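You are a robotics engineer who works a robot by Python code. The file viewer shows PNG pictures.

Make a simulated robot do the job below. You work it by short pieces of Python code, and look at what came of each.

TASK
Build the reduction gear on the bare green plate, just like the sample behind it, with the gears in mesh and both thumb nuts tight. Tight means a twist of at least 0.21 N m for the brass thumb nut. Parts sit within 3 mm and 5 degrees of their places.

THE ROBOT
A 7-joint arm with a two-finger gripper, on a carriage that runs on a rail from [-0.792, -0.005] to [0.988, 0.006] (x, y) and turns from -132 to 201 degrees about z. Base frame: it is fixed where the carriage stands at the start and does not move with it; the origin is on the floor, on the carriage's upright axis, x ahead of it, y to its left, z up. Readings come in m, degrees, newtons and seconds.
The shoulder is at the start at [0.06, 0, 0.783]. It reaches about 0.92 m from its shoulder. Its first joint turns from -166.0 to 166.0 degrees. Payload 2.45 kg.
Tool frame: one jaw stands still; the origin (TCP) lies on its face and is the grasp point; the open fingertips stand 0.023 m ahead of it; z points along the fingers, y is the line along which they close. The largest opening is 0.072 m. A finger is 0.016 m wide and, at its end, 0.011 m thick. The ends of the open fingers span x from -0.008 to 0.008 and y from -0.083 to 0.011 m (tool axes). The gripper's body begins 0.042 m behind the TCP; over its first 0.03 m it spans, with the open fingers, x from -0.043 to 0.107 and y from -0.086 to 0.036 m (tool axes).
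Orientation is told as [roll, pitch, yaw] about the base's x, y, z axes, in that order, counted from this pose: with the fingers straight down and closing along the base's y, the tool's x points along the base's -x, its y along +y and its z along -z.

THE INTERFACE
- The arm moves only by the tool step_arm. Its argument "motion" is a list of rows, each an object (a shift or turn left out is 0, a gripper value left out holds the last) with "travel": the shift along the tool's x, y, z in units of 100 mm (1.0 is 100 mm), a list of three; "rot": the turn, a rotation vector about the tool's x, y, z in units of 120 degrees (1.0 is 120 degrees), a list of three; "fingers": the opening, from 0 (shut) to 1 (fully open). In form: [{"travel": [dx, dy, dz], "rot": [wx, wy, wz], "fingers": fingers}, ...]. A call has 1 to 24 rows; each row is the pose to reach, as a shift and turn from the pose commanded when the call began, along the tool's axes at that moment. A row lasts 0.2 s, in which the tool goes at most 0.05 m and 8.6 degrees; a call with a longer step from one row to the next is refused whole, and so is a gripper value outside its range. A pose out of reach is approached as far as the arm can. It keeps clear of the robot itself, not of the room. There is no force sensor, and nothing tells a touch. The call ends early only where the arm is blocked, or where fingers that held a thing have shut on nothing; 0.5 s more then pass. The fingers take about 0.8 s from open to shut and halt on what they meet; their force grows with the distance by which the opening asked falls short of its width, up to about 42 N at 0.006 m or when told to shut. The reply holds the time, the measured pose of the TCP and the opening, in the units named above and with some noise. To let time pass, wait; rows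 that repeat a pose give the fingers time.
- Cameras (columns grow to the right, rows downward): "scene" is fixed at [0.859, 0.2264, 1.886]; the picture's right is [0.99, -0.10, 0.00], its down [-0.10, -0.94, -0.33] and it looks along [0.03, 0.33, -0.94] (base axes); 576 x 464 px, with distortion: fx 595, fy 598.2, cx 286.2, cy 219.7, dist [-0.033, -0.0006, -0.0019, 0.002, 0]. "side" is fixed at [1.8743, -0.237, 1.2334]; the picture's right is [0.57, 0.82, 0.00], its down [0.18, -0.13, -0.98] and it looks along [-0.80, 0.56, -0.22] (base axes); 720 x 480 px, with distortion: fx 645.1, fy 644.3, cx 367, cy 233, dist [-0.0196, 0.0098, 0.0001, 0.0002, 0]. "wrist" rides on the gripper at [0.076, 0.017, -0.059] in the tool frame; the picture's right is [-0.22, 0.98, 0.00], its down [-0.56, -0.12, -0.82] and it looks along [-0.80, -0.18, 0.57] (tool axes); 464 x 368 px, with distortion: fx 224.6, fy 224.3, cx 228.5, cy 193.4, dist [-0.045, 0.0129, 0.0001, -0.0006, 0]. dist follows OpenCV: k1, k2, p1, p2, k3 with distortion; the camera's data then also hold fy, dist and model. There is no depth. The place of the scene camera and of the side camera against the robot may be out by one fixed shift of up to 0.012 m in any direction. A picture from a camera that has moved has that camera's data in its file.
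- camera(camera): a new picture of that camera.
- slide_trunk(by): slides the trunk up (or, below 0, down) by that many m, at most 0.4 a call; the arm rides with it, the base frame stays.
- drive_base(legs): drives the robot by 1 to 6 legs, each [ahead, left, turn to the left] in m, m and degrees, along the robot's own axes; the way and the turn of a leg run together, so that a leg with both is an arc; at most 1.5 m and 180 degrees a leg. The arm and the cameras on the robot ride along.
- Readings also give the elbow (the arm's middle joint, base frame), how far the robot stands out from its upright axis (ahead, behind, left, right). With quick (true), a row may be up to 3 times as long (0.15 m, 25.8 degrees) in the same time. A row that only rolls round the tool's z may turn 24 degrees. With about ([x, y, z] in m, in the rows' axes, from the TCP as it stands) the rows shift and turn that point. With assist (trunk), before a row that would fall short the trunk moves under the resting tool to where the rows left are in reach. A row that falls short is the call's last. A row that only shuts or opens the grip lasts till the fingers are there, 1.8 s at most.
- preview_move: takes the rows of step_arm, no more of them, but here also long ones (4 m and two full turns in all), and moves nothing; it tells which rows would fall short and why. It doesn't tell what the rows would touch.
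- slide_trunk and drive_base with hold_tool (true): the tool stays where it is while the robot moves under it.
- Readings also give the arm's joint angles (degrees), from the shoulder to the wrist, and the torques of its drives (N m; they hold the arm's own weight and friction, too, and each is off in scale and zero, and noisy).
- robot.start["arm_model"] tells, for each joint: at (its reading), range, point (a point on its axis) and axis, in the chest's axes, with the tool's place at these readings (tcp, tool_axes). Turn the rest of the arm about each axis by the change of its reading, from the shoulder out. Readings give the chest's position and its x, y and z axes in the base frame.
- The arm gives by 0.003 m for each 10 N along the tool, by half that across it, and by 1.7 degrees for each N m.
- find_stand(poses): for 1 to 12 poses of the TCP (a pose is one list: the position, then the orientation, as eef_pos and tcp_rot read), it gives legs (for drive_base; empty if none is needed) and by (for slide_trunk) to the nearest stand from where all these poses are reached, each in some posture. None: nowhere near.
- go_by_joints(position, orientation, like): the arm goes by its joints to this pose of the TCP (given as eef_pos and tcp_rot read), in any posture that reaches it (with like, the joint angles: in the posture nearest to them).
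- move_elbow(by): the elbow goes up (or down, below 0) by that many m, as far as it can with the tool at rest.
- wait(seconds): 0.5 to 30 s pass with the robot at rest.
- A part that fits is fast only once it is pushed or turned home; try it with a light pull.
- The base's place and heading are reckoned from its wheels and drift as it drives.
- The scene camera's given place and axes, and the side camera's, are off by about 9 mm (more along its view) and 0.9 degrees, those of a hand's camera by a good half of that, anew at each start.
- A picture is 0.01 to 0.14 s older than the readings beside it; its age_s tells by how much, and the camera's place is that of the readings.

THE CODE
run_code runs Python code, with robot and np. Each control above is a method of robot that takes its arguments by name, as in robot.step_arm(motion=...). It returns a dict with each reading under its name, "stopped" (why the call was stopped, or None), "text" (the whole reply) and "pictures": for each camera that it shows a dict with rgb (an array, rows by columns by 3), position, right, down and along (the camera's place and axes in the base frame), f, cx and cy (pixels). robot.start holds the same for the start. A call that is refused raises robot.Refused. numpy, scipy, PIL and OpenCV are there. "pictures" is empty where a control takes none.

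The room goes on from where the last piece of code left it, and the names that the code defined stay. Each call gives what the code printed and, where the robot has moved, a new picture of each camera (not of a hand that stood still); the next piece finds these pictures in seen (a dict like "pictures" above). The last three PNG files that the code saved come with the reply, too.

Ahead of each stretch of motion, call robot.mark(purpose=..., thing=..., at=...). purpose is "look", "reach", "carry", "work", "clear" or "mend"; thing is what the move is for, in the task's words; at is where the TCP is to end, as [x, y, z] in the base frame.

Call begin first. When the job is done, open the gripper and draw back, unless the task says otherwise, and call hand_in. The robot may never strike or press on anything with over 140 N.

Request:
begin()

```text
The code runs in /workdir/runs/start0.
time: 0.0
eef_pos: [0.4711, 0.153, 1.0966]
tcp_rot: [0.1, 0.1, 0.0]
gripper_width: 0.072
joint angles: [-12.9, 13.6, 10.5, 63.8, -48.7, 128.9, -23.8]
joint torques: [-0.3, -15.3, -0.88, -7.56, -0.07, 0.04, 0.06]
elbow: [0.1871, 0.0361, 1.1717]
trunk travel left (down, up): [-0.266, 0.324]
robot x, y, heading: [0.0019, -0.0011, 0.0]
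stands out: [1.198, 1.003, 0.283, 0.219]
chest position: [-0.0003, 0.0001, 0.7822]
chest axes: [[1.0, 0.0, 0.0], [0.0, 1.0, 0.0], [0.0, 0.0, 1.0]]
at 0 s; pictures: scene, wrist, side
```

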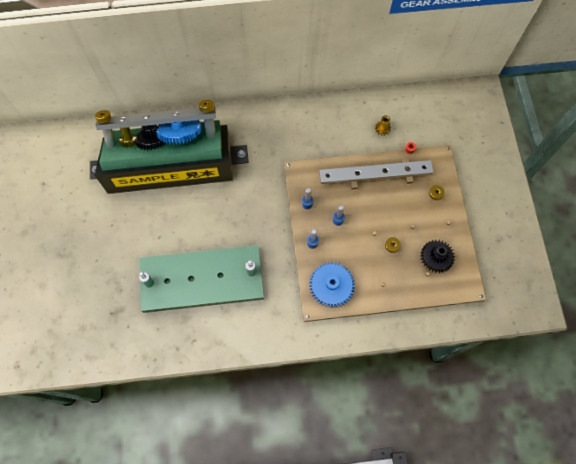

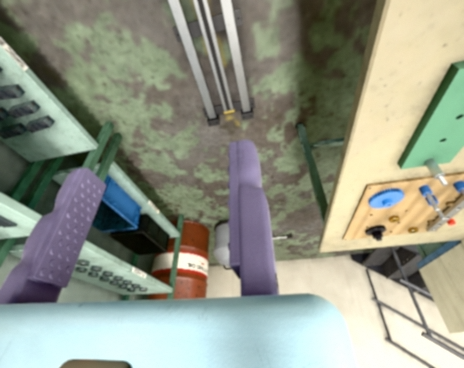

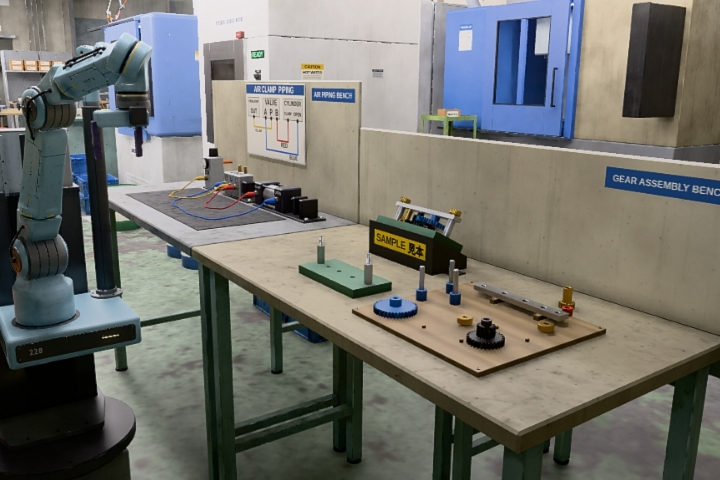

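```python
import cv2, os, json
from PIL import Image
print(robot.start.keys())
for k,v in robot.start.items():
    if k not in('pictures',): print(k, v)
P0=robot.start['pictures']
for k,v in P0.items():
    print(k,{a:b for a,b in v.items() if a!='rgb'})
def crop(img,box,s,name):
    im=Image.fromarray(img).crop(box); im=im.resize((im.width*s,im.height*s),Image.BICUBIC); im.save(name)
crop(P0['scene']['rgb'],(80,85,260,200),6,'a.png')
crop(P0['scene']['rgb'],(275,100,495,330),5,'b.png')
crop(P0['side']['rgb'],(285,185,615,385),4,'c.png')
print([m for m in dir(robot) if not m.startswith('_')])
```

```text
dict_keys(['stopped', 'text', 'time', 'eef_pos', 'tcp_rot', 'gripper_width', 'joint angles', 'joint torques', 'elbow', 'trunk travel left (down, up)', 'robot x, y, heading', 'stands out', 'chest position', 'chest axes', 'pictures', 'arm_model'])
stopped None
text time: 0.0
eef_pos: [0.4711, 0.153, 1.0966]
tcp_rot: [0.1, 0.1, 0.0]
gripper_width: 0.072
joint angles: [-12.9, 13.6, 10.5, 63.8, -48.7, 128.9, -23.8]
joint torques: [-0.3, -15.3, -0.88, -7.56, -0.07, 0.04, 0.06]
elbow: [0.1871, 0.0361, 1.1717]
trunk travel left (down, up): [-0.266, 0.324]
robot x, y, heading: [0.0019, -0.0011, 0.0]
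stands out: [1.198, 1.003, 0.283, 0.219]
chest position: [-0.0003, 0.0001, 0.7822]
chest axes: [[1.0, 0.0, 0.0], [0.0, 1.0, 0.0], [0.0, 0.0, 1.0]]
time 0.0
eef_pos [0.4711, 0.153, 1.0966]
tcp_rot [0.1, 0.1, 0.0]
gripper_width 0.072
joint angles [-12.9, 13.6, 10.5, 63.8, -48.7, 128.9, -23.8]
joint torques [-0.3, -15.3, -0.88, -7.56, -0.07, 0.04, 0.06]
elbow [0.1871, 0.0361, 1.1717]
trunk travel left (down, up) [-0.266, 0.324]
robot x, y, heading [0.0019, -0.0011, 0.0]
stands out [1.198, 1.003, 0.283, 0.219]
chest position [-0.0003, 0.0001, 0.7822]
chest axes [[1.0, 0.0, 0.0], [0.0, 1.0, 0.0], [0.0, 0.0, 1.0]]
arm_model {'at': [-12.86, 13.61, 10.46, 63.77, -48.75, 128.91, -23.83], 'range': [[-164.0, 164.0], [-84.0, 118.0], [-147.0, 147.0], [2.0, 147.0], [-164.0, 164.0], [-164.0, 164.0], [-172.0, 172.0]], 'point': [[0.06, 0.0, -0.1684], [0.06, 0.0, 0.0], [0.0879, 0.0064, 0.1183], [0.1873, 0.0362, 0.3856], [0.2735, 0.07, 0.4459], [0.4721, 0.1522, 0.4948], [0.4721, 0.1523, 0.4248]], 'axis': [[0.0, 0.0, -1.0], [-0.2225, 0.9749, 0.0], [0.2295, 0.0524, 0.9719], [-0.3908, 0.9195, 0.0427], [0.9011, 0.3727, 0.2219], [0.35, 0.7929, -0.4988], [0.0006, 0.0015, -1.0]], 'slides': [False, False, False, False, False, False, False], 'tcp': [0.4722, 0.1524, 0.3132], 'tool_axes': [[-1.0, -0.0003, -0.0006], [-0.0003, 1.0, 0.0015], [0.0006, 0.0015, -1.0]]}
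scene {'position': array([0.859 , 0.2264, 1.886 ]), 'right': array([ 0.9949, -0.1013,  0.    ]), 'down': array([-0.0955, -0.9378, -0.3338]), 'along': array([ 0.0338,  0.3321, -0.9427]), 'f': 595.0, 'cx': 286.2, 'cy': 219.7, 'fy': 598.2, 'dist': array([-0.033 , -0.0006, -0.0019,  0.002 ,  0.    ]), 'model': 'radial', 'age_s': 0.119}
wrist {'position': array([0.3959, 0.1685, 1.1554]), 'right': array([ 2.173e-01,  9.761e-01, -6.000e-04]), 'down': array([ 0.5603, -0.1242,  0.8189]), 'along': array([ 0.7992, -0.1783, -0.5739]), 'f': 224.6, 'cx': 228.5, 'cy': 193.4, 'fy': 224.3, 'dist': array([-0.045 ,  0.0129,  0.0001, -0.0006,  0.    ]), 'model': 'radial', 'age_s': 0.122}
side {'position': array([ 1.8743, -0.237 ,  1.2334]), 'right': array([0.5715, 0.8206, 0.    ]), 'down': array([ 0.1798, -0.1252, -0.9757]), 'along': array([-0.8007,  0.5576, -0.2191]), 'f': 645.1, 'cx': 367.0, 'cy': 233.0, 'fy': 644.3, 'dist': array([-0.0196,  0.0098,  0.0001,  0.0002,  0.    ]), 'model': 'radial', 'age_s': 0.097}
['Refused', 'start']
at 0 s; pictures: a.png, b.png, c.png
```

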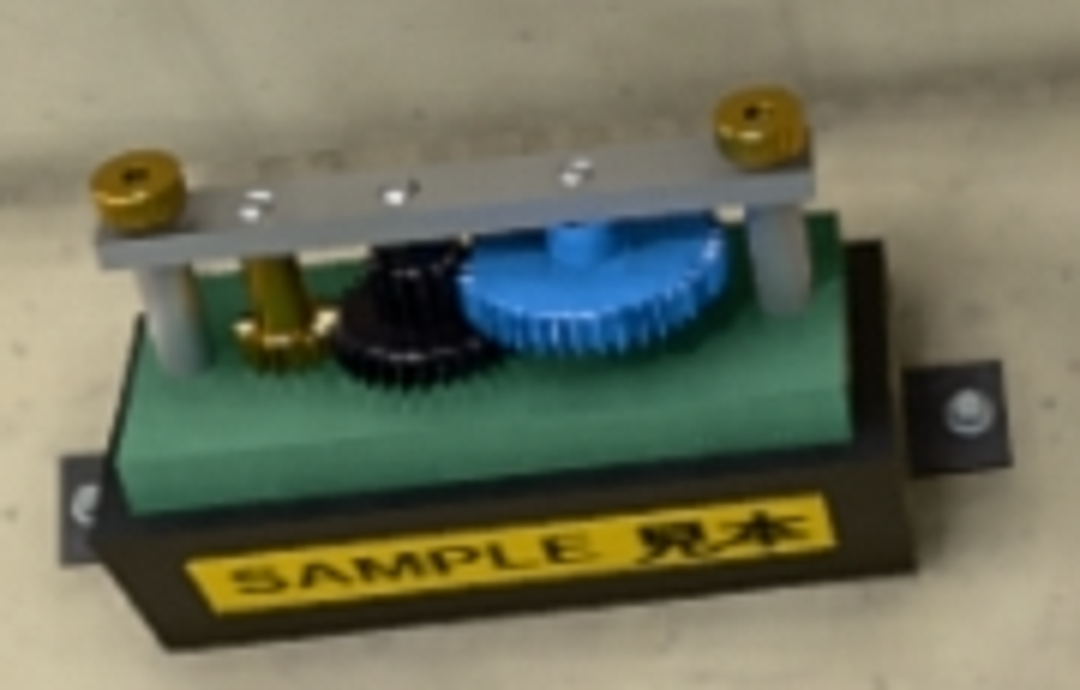

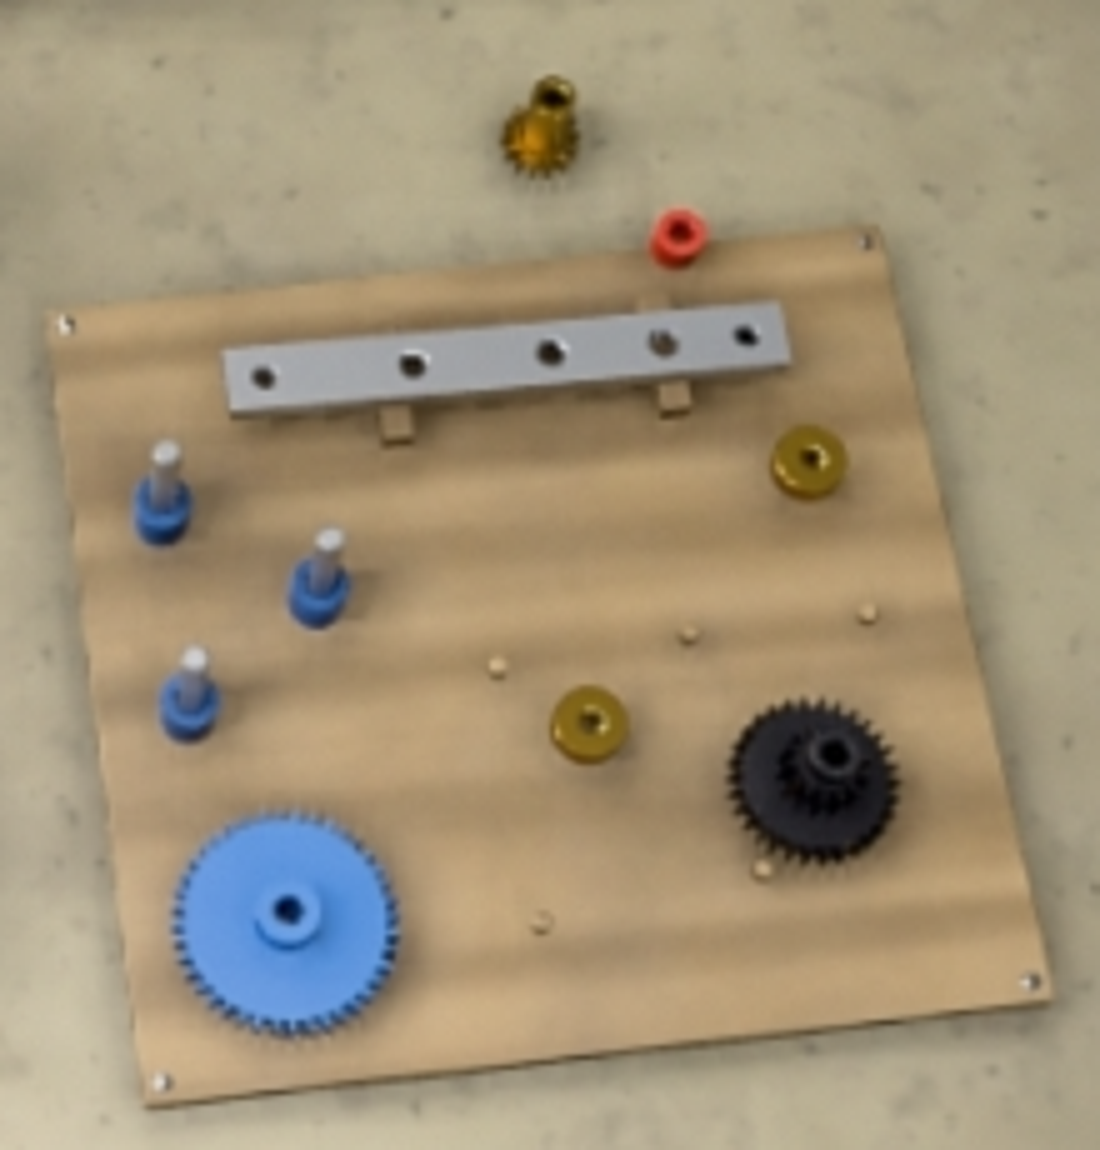

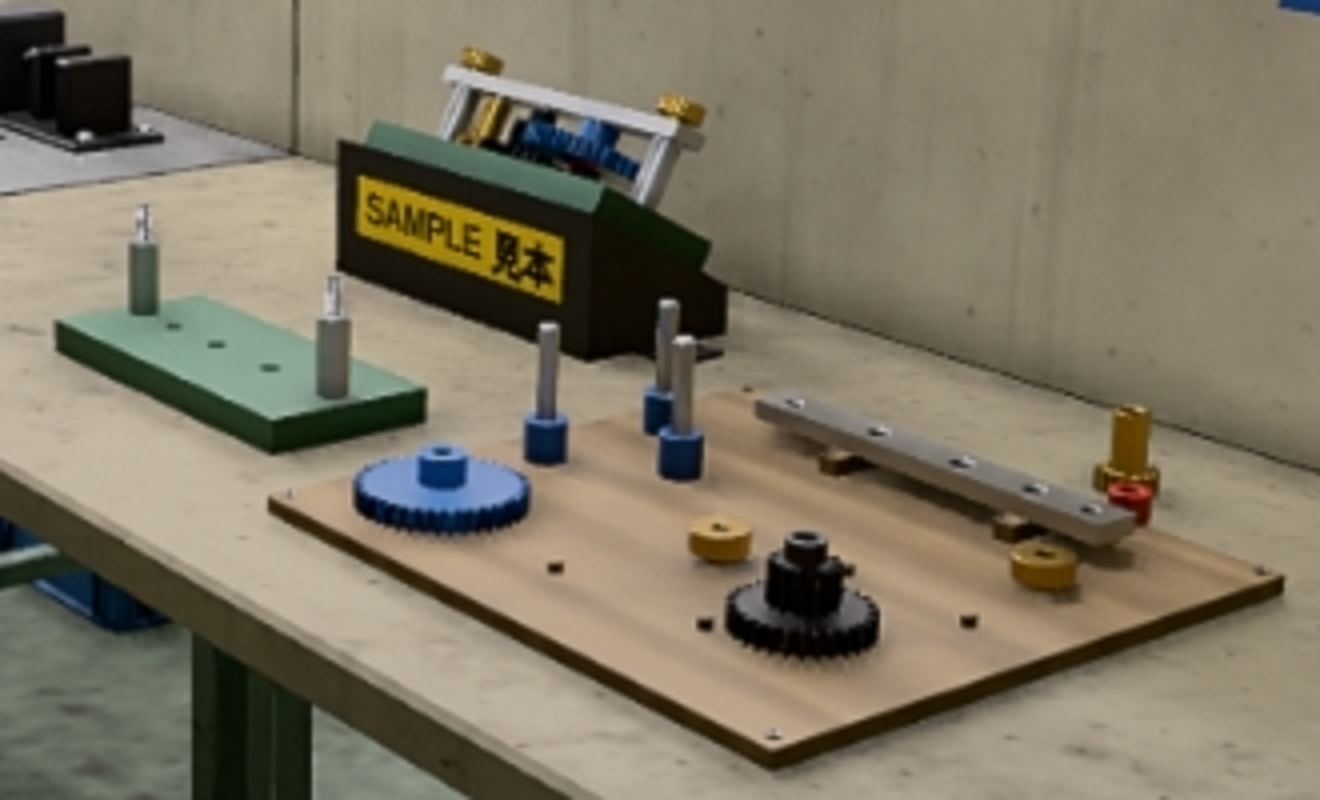

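```python
def avg(cam,n=12):
    ims=[];
    for i in range(n):
        r=robot.camera(camera=cam); p=r['pictures'][cam]; ims.append(p['rgb'].astype(np.float32))
    p=dict(p); p['rgbf']=np.mean(ims,0); p['rgb']=np.clip(p['rgbf']+.5,0,255).astype(np.uint8); p['r']=r
    return p
S0=avg('scene'); D0=avg('side'); W0=avg('wrist')
print(S0['r']['text'])
def crop(img,box,s,name,gamma=1.0,grid=0):
    if gamma!=1: img=(255*(img/255.)**gamma).astype(np.uint8)
    im=Image.fromarray(img).crop(box); im=im.resize((im.width*s,im.height*s),Image.LANCZOS); im.save(name)
crop(D0['rgb'],(380,190,475,255),13,'a.png',0.6)
crop(S0['rgb'],(90,92,230,172),9,'b.png',0.6)
crop(S0['rgb'],(130,240,270,320),9,'c.png',1)
```

```text
taken
at 0 s; pictures: a.png, b.png, c.png
```

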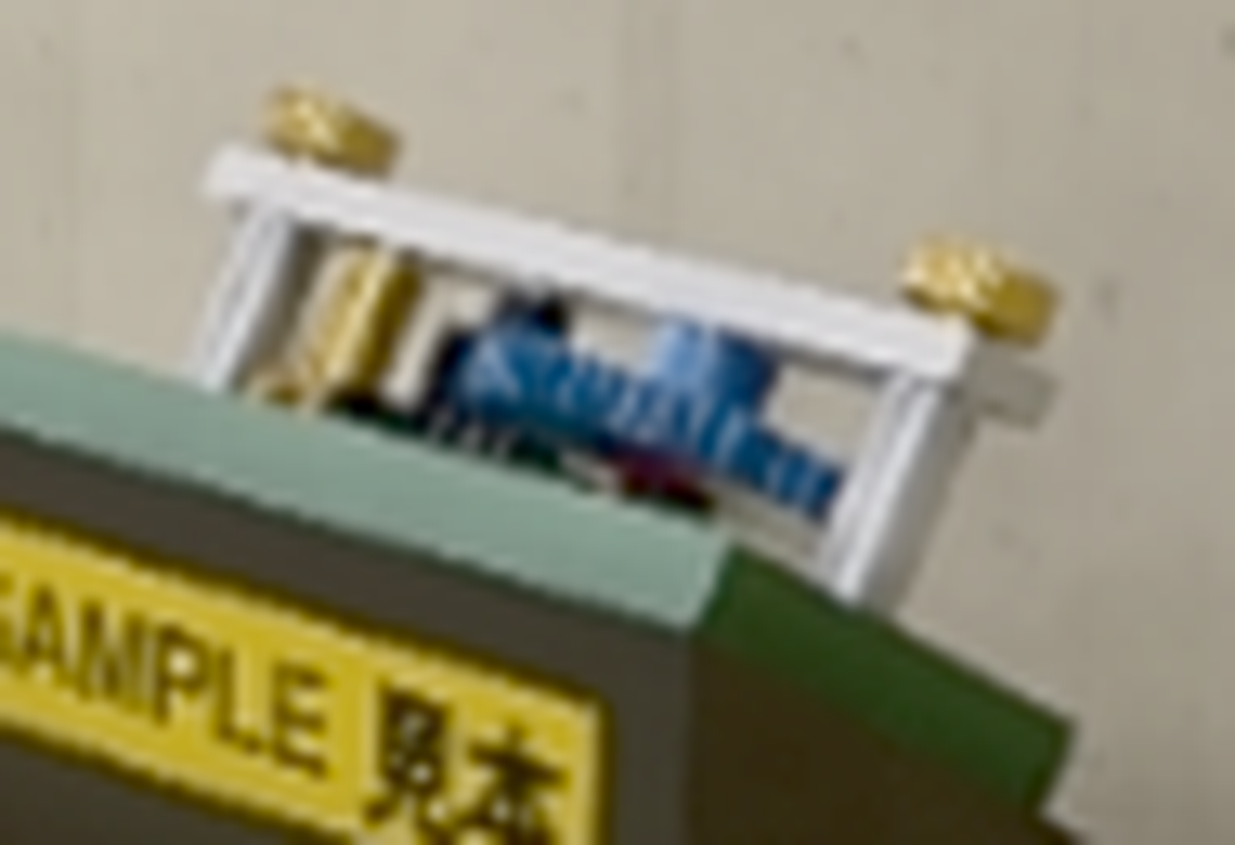

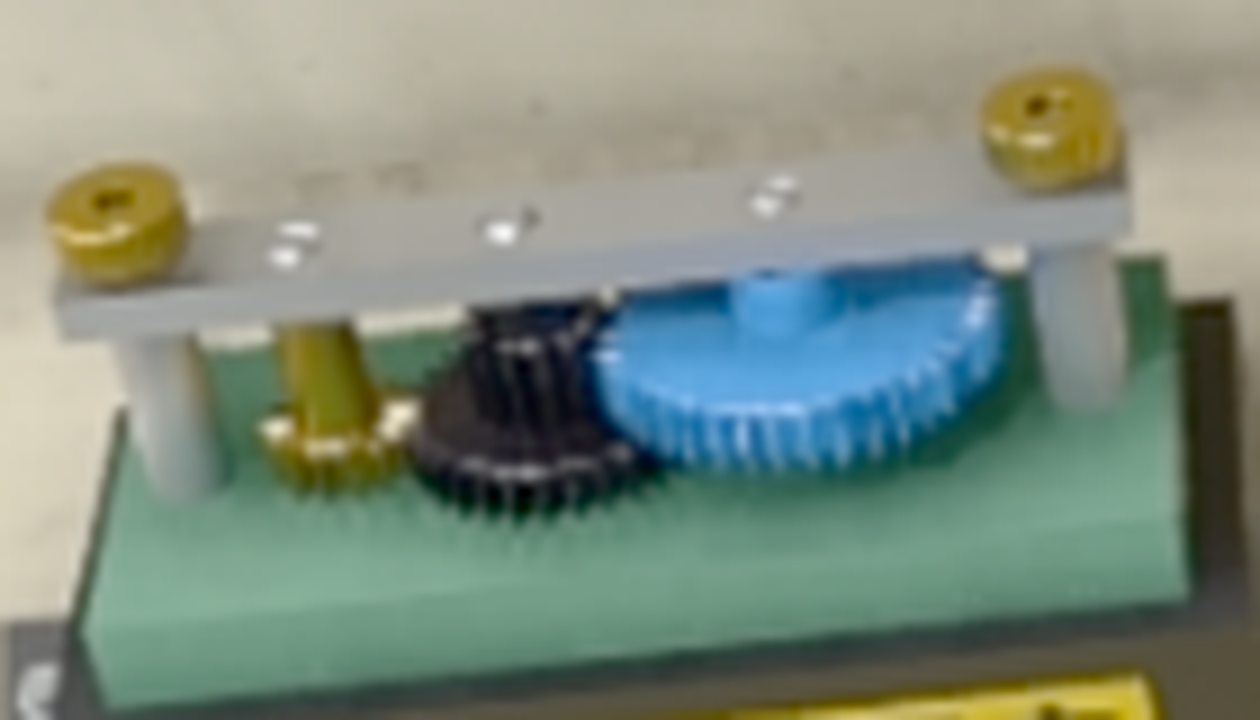

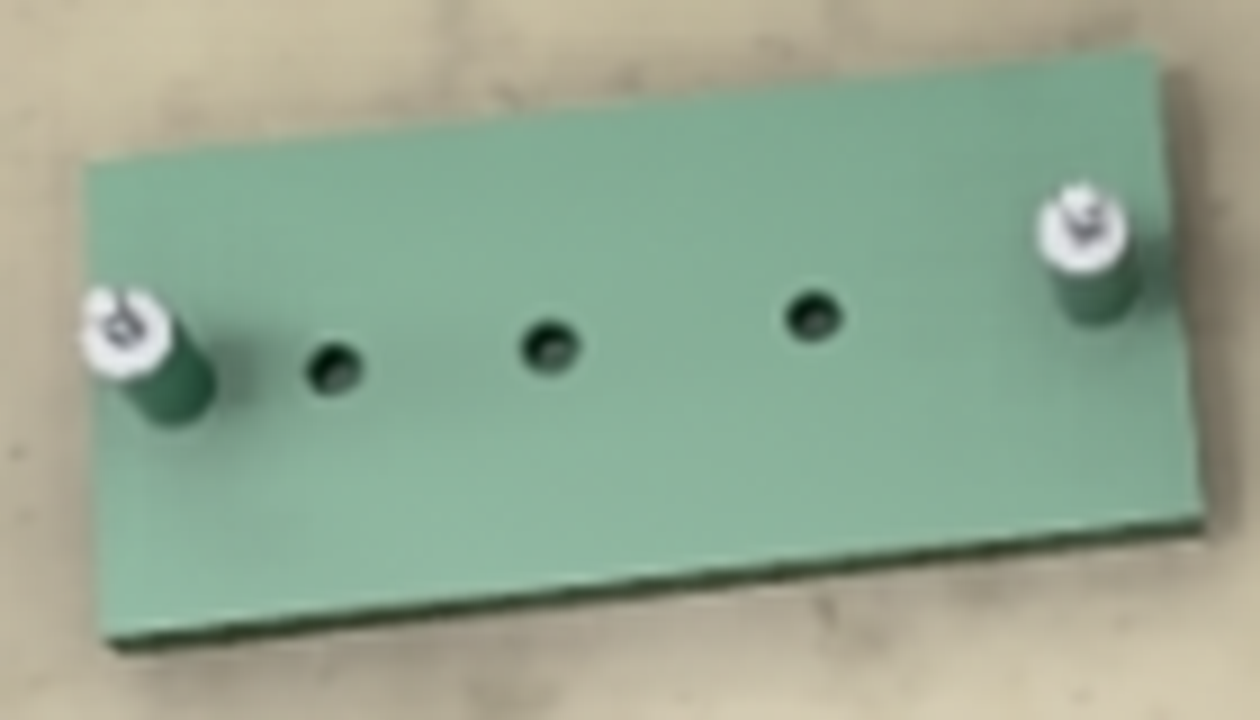

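```python
crop(D0['rgb'],(290,225,400,305),12,'a.png',0.8)
crop(D0['rgb'],(365,255,485,335),11,'b.png',0.8)
crop(D0['rgb'],(455,275,585,355),10,'c.png',0.7)
```

```text
at 0 s; pictures: a.png, b.png, c.png
```

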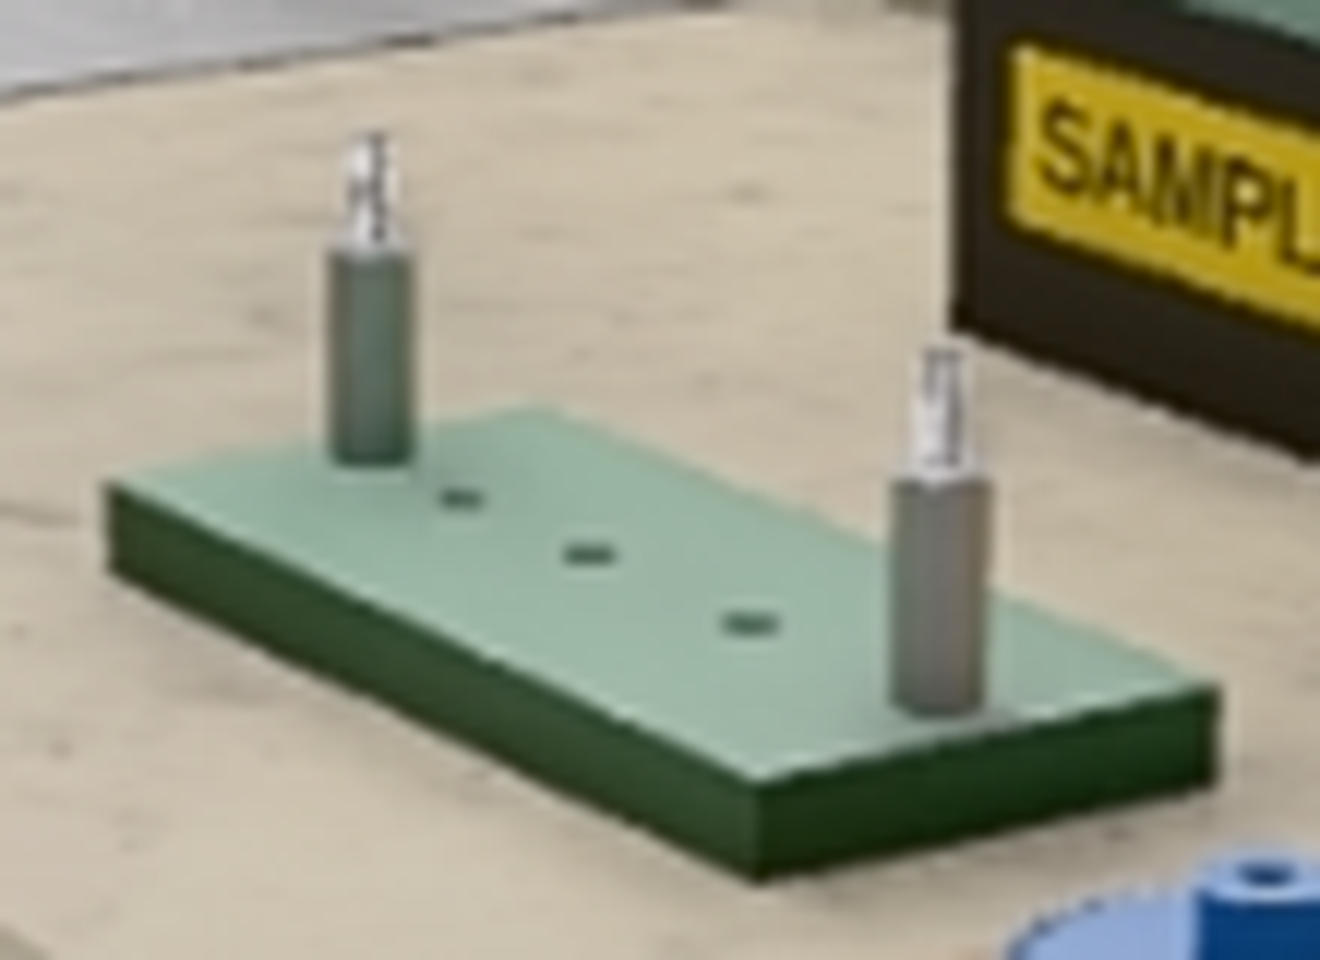

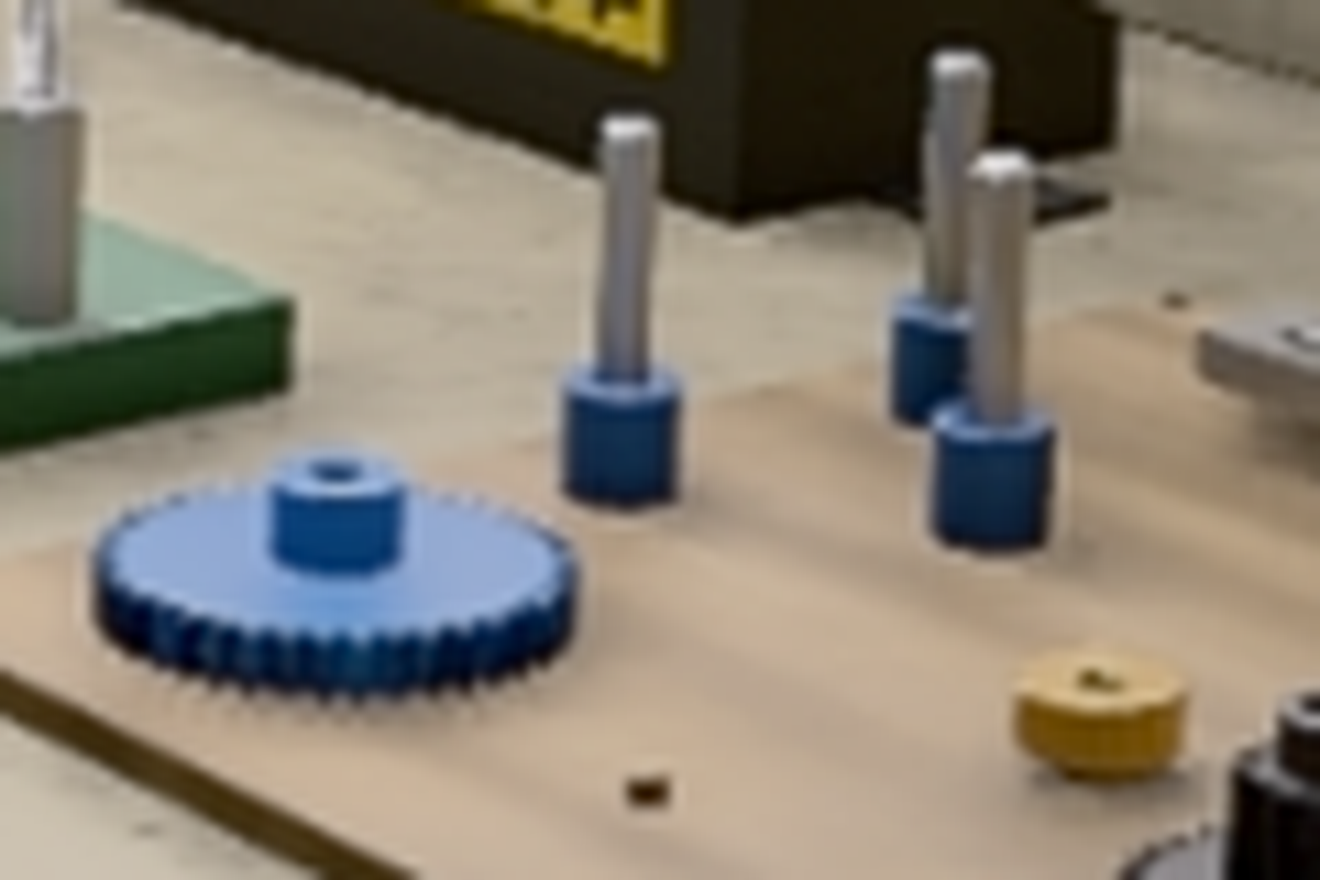

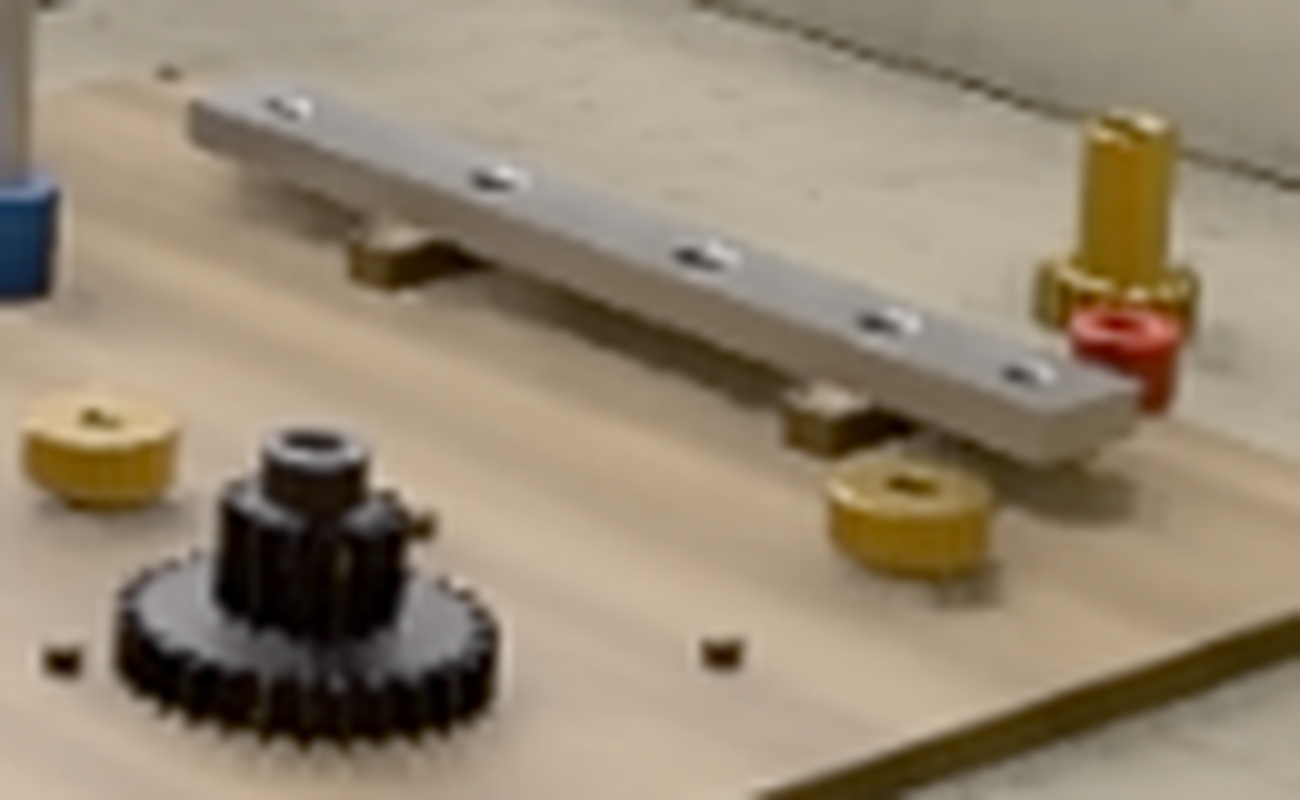

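```python
crop(S0['rgb'],(290,175,410,315),9,'a.png',0.9)
crop(S0['rgb'],(310,105,460,285),7,'b.png',0.8)
crop(W0['rgb'],(0,0,464,368),3,'c.png',1)
```

```text
at 0 s; pictures: a.png, b.png, c.png
```

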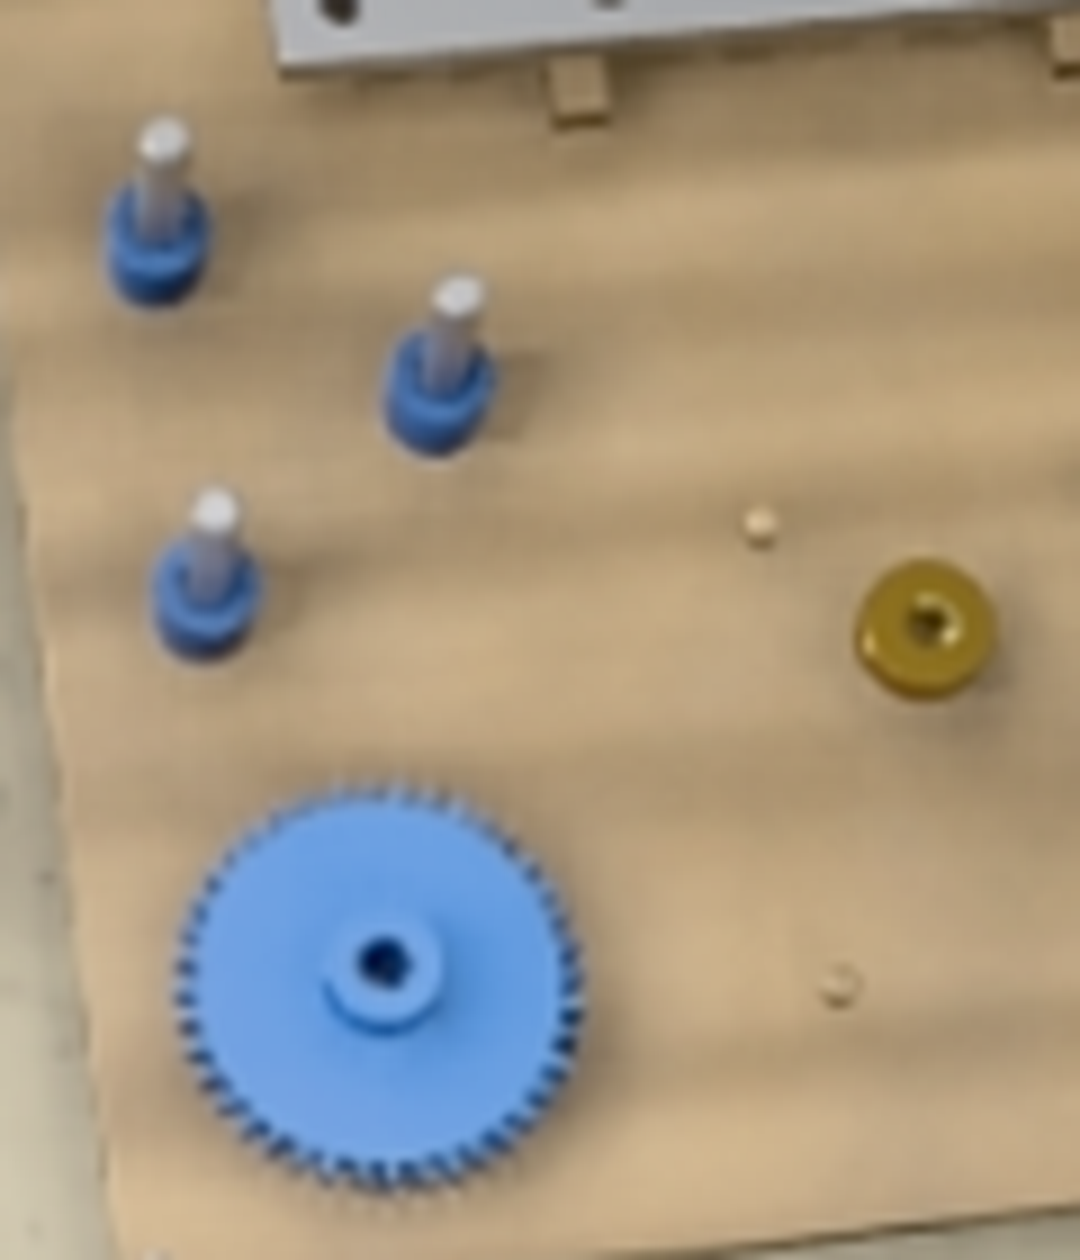

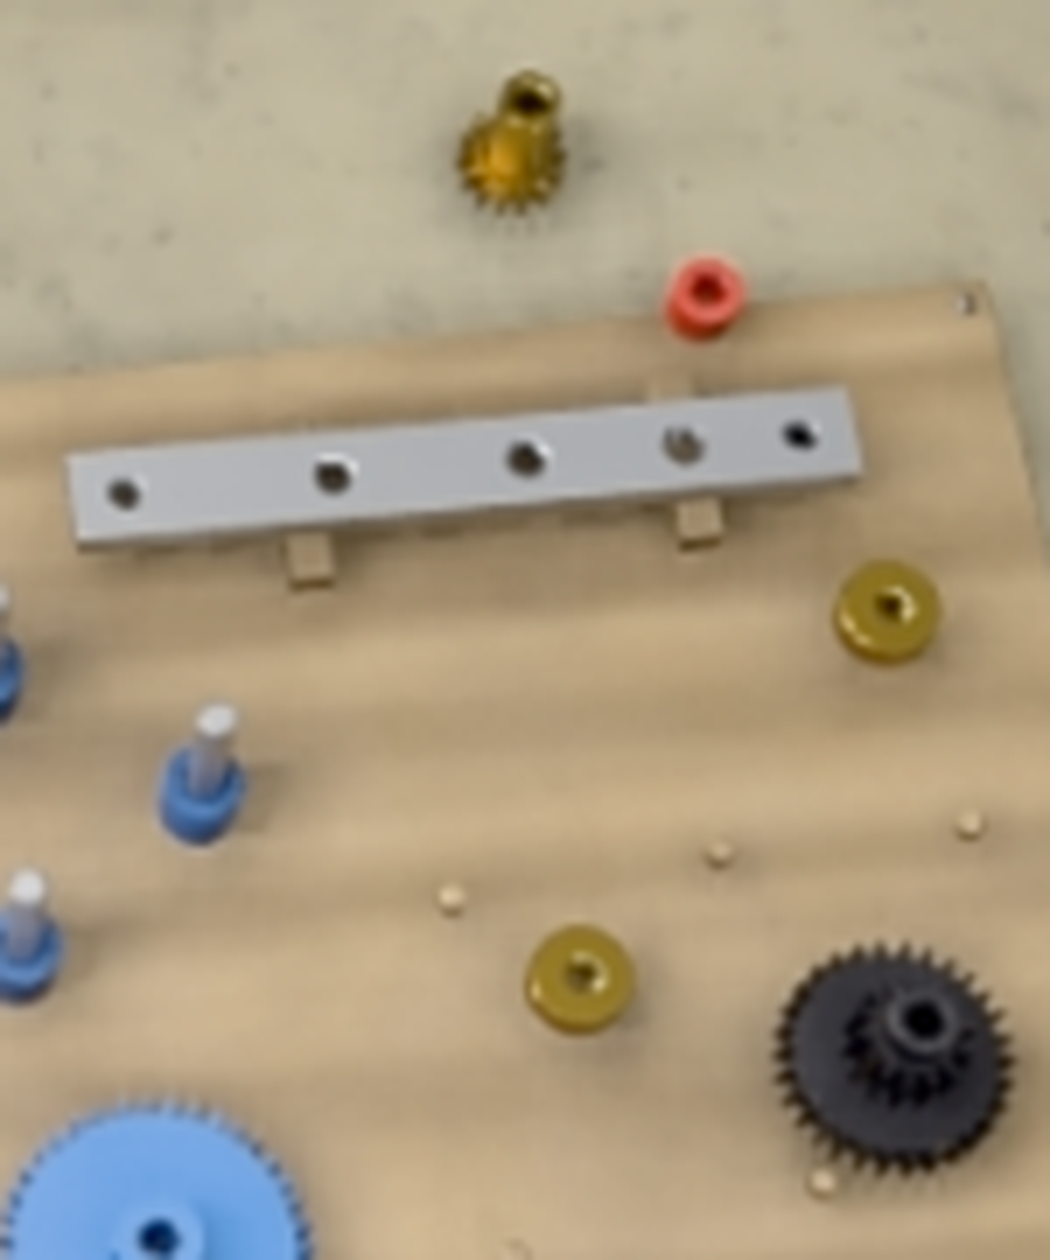

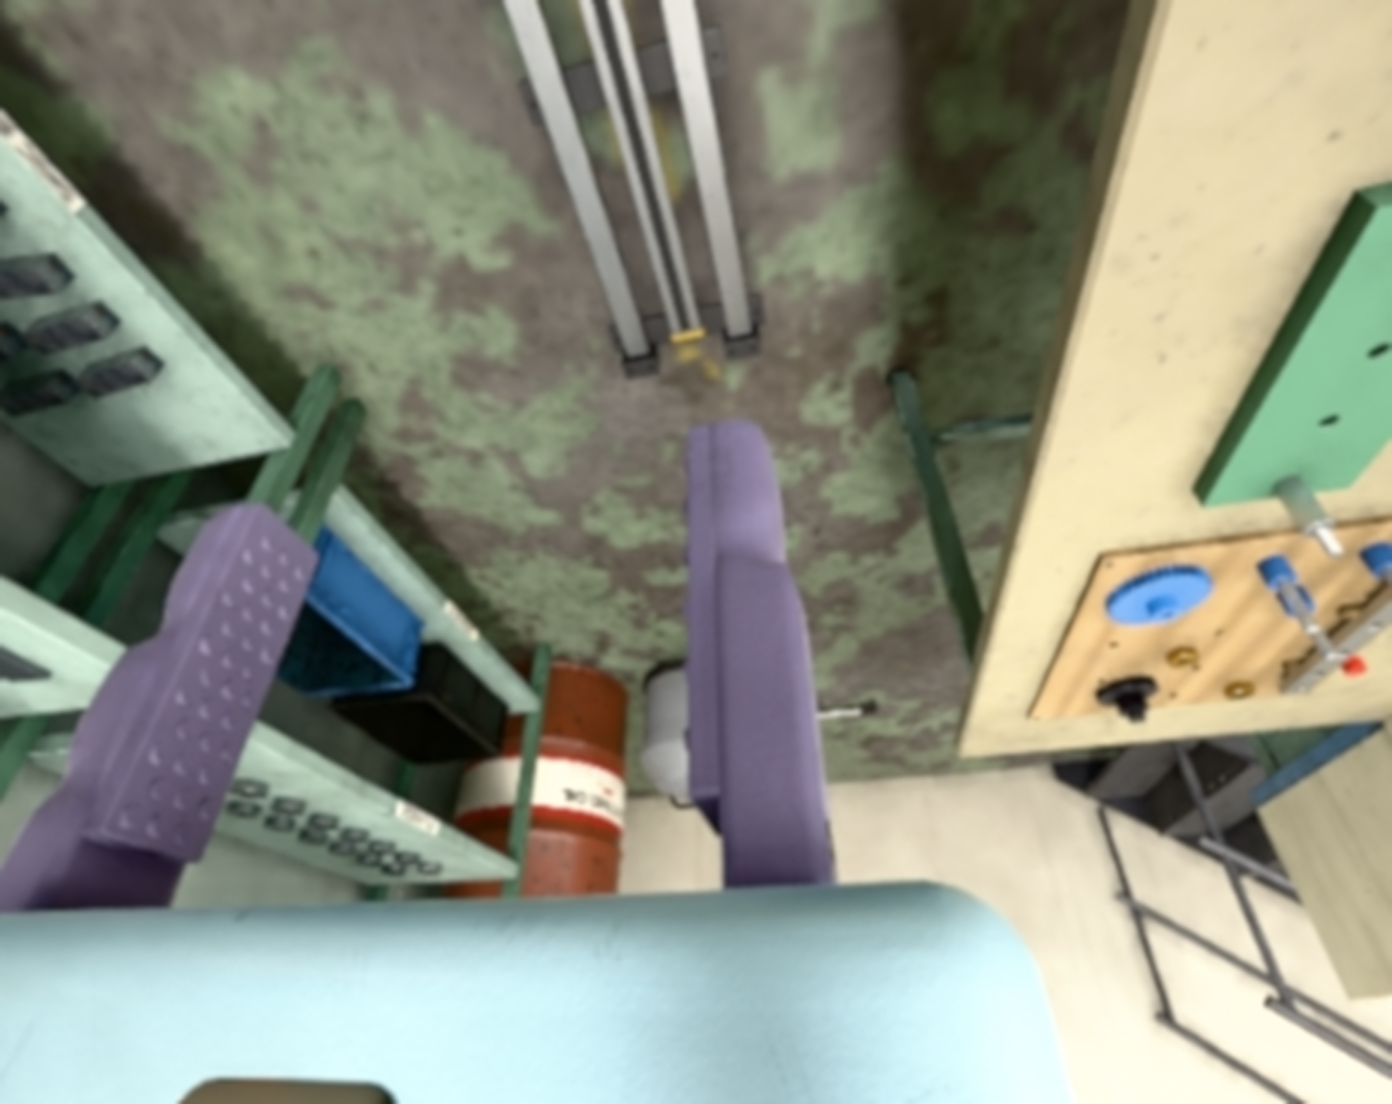

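```python
from scipy.spatial.transform import Rotation as Rot, Slerp
from scipy.optimize import least_squares
np.set_printoptions(precision=4,suppress=True,linewidth=160)
def Kof(p): return np.array([[p['f'],0,p['cx']],[0,p['fy'],p['cy']],[0,0,1.]])
def Rof(p):
    M=np.array([p['right'],p['down'],p['along']]).T
    u,s,v=np.linalg.svd(M); return u@v
def undist(p,uv):
    uv=np.asarray(uv,float).reshape(-1,1,2)
    x=cv2.undistortPointsIter(uv,Kof(p),np.array(p['dist'],float),None,None,(3,50,1e-9)).reshape(-1,2)
    return np.c_[x,np.ones(len(x))]
def projc(p,Xc):
    Xc=np.atleast_2d(Xc); x=Xc[:,0]/Xc[:,2]; y=Xc[:,1]/Xc[:,2]; k1,k2,p1,p2,k3=p['dist']; r2=x*x+y*y
    d=1+k1*r2+k2*r2*r2+k3*r2**3
    xd=x*d+2*p1*x*y+p2*(r2+2*x*x); yd=y*d+p1*(r2+2*y*y)+2*p2*x*y
    return np.c_[p['f']*xd+p['cx'],p['fy']*yd+p['cy']]
def c2p(o,s,d): return {k:np.array([o[0]+v[0]/s-.5,o[1]+v[1]/s-.5]) for k,v in d.items()}
oS={};oD={}
oS.update(c2p((130,240),9,dict(h1=(334,369),h2=(550,347),h3=(813,316),pLs=(127,333),pRs=(1082,232),pLt=(104,301),pRt=(1078,197),BL=(85,161),BR=(1158,48),FR=(1203,513),FL=(104,639))))
oD.update(c2p((290,225),12,dict(h1=(461,499),h2=(589,554),h3=(750,624),pLs=(371,247),pRs=(942,474),pLt=(371,135),pRt=(943,343),BL=(538,402),BR=(1222,685),FR=(757,783),FL=(104,482))))
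oS.update(c2p((290,175),9,dict(s1=(215,510),s2=(459,296),s3=(164,140),blue=(384,962),nut1=(928,622),peg1=(839,984))))
oD.update(c2p((365,255),11,dict(s1=(630,125),s2=(1002,163),s3=(960,61),blue=(337,471),nut1=(1102,680),peg1=(648,778))))
oS.update(c2p((310,105),7,dict(pin=(530,98),red=(707,290),b1=(125,492),b2=(335,475),b3=(528,458),b4=(684,444),b5=(801,434),nut2=(890,605),black=(923,1019),peg2=(970,822),peg3=(823,1181))))
oD.update(c2p((455,275),10,dict(pin=(1130,125),red=(1125,324),b1=(288,105),b2=(499,179),b3=(706,256),b4=(888,322),b5=(1028,373),nut2=(910,485),black=(315,443),peg2=(722,641),peg3=(63,648))))
oS.update(c2p((275,100),5,dict(tBL=(66,324),tBR=(866,242),tFR=(1030,982),tFL=(161,1082))))
oD.update(c2p((285,185),4,dict(tBL=(747,388),tBR=(1258,570),tFR=(773,734),tFL=(290,494))))
def tri(rays):
    A=np.zeros((3,3));b=np.zeros(3)
    for o,d in rays:
        d=d/np.linalg.norm(d);M=np.eye(3)-np.outer(d,d);A+=M;b+=M@o
    X=np.linalg.solve(A,b)
    e=[np.linalg.norm(np.cross(X-o,d/np.linalg.norm(d))) for o,d in rays]
    return X,e
X0={}
for k in oS:
    X,e=tri([(S0['position'],Rof(S0)@undist(S0,oS[k])[0]),(D0['position'],Rof(D0)@undist(D0,oD[k])[0])]);X0[k]=X
    print(k,X,np.round(e[0]*2000,1))
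```

```text
h1 [0.6686 0.4985 0.8404] 6.2
h2 [0.712  0.4992 0.8397] 5.6
h3 [0.7648 0.5002 0.8391] 6.3
pLs [0.6367 0.4985 0.883 ] 6.0
pRs [0.8218 0.5015 0.8796] 5.0
pLt [0.6372 0.4988 0.9051] 6.5
pRt [0.8223 0.5017 0.903 ] 5.6
BL [0.6198 0.5463 0.8415] 6.4
BR [0.8388 0.5498 0.8376] 5.7
FR [0.8392 0.4526 0.8375] 6.8
FL [0.6212 0.4483 0.8408] 6.6
s1 [0.9386 0.5476 0.895 ] 4.3
s2 [0.992  0.5874 0.894 ] 3.9
s3 [0.9378 0.6263 0.8944] 3.4
blue [0.964  0.4643 0.8533] 5.7
nut1 [1.0851 0.5269 0.839 ] 5.2
peg1 [1.0571 0.456  0.8289] 6.0
pin [1.1087 0.7765 0.8544] 3.2
red [1.1527 0.7213 0.837 ] 3.4
b1 [0.9824 0.6735 0.8447] 3.7
b2 [1.0402 0.6731 0.8443] 3.1
b3 [1.0935 0.6731 0.8433] 3.6
b4 [1.1369 0.6733 0.8424] 3.4
b5 [1.1693 0.6729 0.8422] 3.8
nut2 [1.1858 0.6225 0.8369] 4.5
black [1.1645 0.4987 0.8644] 5.2
peg2 [1.1986 0.5618 0.8265] 5.6
peg3 [1.1408 0.4672 0.828 ] 6.6
tBL [0.9102 0.7105 0.8276] 4.1
tBR [1.2287 0.7156 0.8227] 5.1
tFR [1.2315 0.4169 0.8235] 5.6
tFL [0.9135 0.4124 0.828 ] 5.6
at 0 s; pictures: none, as the robot has not moved
```

```python
for i in range(5):
    r=robot.camera(camera='wrist'); p=r['pictures']['wrist']
    print({k:v for k,v in r.items() if k!='pictures'},p['position'],p['right'],p['along'],p['age_s'], p['rgb'].astype(float).mean(), np.abs(p['rgb']-W0['rgbf']).mean())
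R00=np.array([[-1,0,0],[0,1,0],[0,0,-1.]])
def Rtool(rpy): return Rot.from_euler('xyz',rpy,degrees=True).as_matrix()@R00
Rt=Rtool(robot.start['tcp_rot']); p=P0['wrist']
print(Rt.T@(p['position']-np.array(robot.start['eef_pos'])), Rt.T@Rof(p))
def onz(p,uv,z):
    d=Rof(p)@undist(p,uv)[0]; return p['position']+d*(z-p['position'][2])/d[2]
for uv in [(0,395),(565,330),(499,76),(0,125),(105,193),(232,180)]: print(uv,onz(S0,uv,0.82))
for a,b in [((90+115/9,92+205/9),(380+335/13,190+115/13)),((90+1045/9,92+105/9),(380+985/13,190+270/13))]:
    print(tri([(S0['position'],Rof(S0)@undist(S0,a)[0]),(D0['position'],Rof(D0)@undist(D0,b)[0])]))
tc0=np.array([0.076,0.017,-0.059]); Rc0=Rt.T@Rof(p)
im=cv2.resize(W0['rgb'],None,fx=3,fy=3,interpolation=cv2.INTER_CUBIC)
def pj(X): return (projc(W0,(np.atleast_2d(X)-tc0)@Rc0)+.5)*3
for y in (0,0.011,-0.072,-0.083):
    for x in (-.008,.008):
        q=pj([[x,y,z] for z in np.linspace(-.04,.023,10)]); cv2.polylines(im,[q.astype(np.int32)],False,(255,255,0),1)
Image.fromarray(im).save('a.png')
crop(D0['rgb'],(0,0,260,480),3,'b.png',0.7)
```

```text
{'stopped': None, 'text': 'taken', 'taken': ''} [0.3959 0.1685 1.1554] [ 0.2173  0.9761 -0.0006] [ 0.7992 -0.1783 -0.5739] 0.122 132.41049006746627 6.169297
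{'stopped': None, 'text': 'taken', 'taken': ''} [0.3959 0.1685 1.1554] [ 0.2173  0.9761 -0.0006] [ 0.7992 -0.1783 -0.5739] 0.122 143.21261634807595 4.6464953
{'stopped': None, 'text': 'taken', 'taken': ''} [0.3959 0.1685 1.1554] [ 0.2173  0.9761 -0.0006] [ 0.7992 -0.1783 -0.5739] 0.122 129.24034076711644 9.335672
{'stopped': None, 'text': 'taken', 'taken': ''} [0.3959 0.1685 1.1554] [ 0.2173  0.9761 -0.0006] [ 0.7992 -0.1783 -0.5739] 0.122 126.91955389492753 11.655782
{'stopped': None, 'text': 'taken', 'taken': ''} [0.3959 0.1685 1.1554] [ 0.2173  0.9761 -0.0006] [ 0.7992 -0.1783 -0.5739] 0.122 136.78440467266367 1.8748584
[ 0.0753  0.0156 -0.0586] [[-0.2173 -0.5589 -0.8003]
 [ 0.9761 -0.1228 -0.1793]
 [ 0.0019 -0.8201  0.5722]]
(0, 395) [0.3674 0.331  0.82  ]
(565, 330) [1.3737 0.3427 0.82  ]
(499, 76) [1.3703 0.8712 0.82  ]
(0, 125) [0.3378 0.8626 0.82  ]
(105, 193) [0.5529 0.6917 0.82  ]
(232, 180) [0.8005 0.6938 0.82  ]
(array([0.5874, 0.7817, 0.9559]), [np.float64(0.0008280342830778004), np.float64(0.0008280342830778142)])
(array([0.7714, 0.7865, 0.9528]), [np.float64(0.001076895441581359), np.float64(0.001076895441581628)])
at 0 s; pictures: a.png, b.png
```

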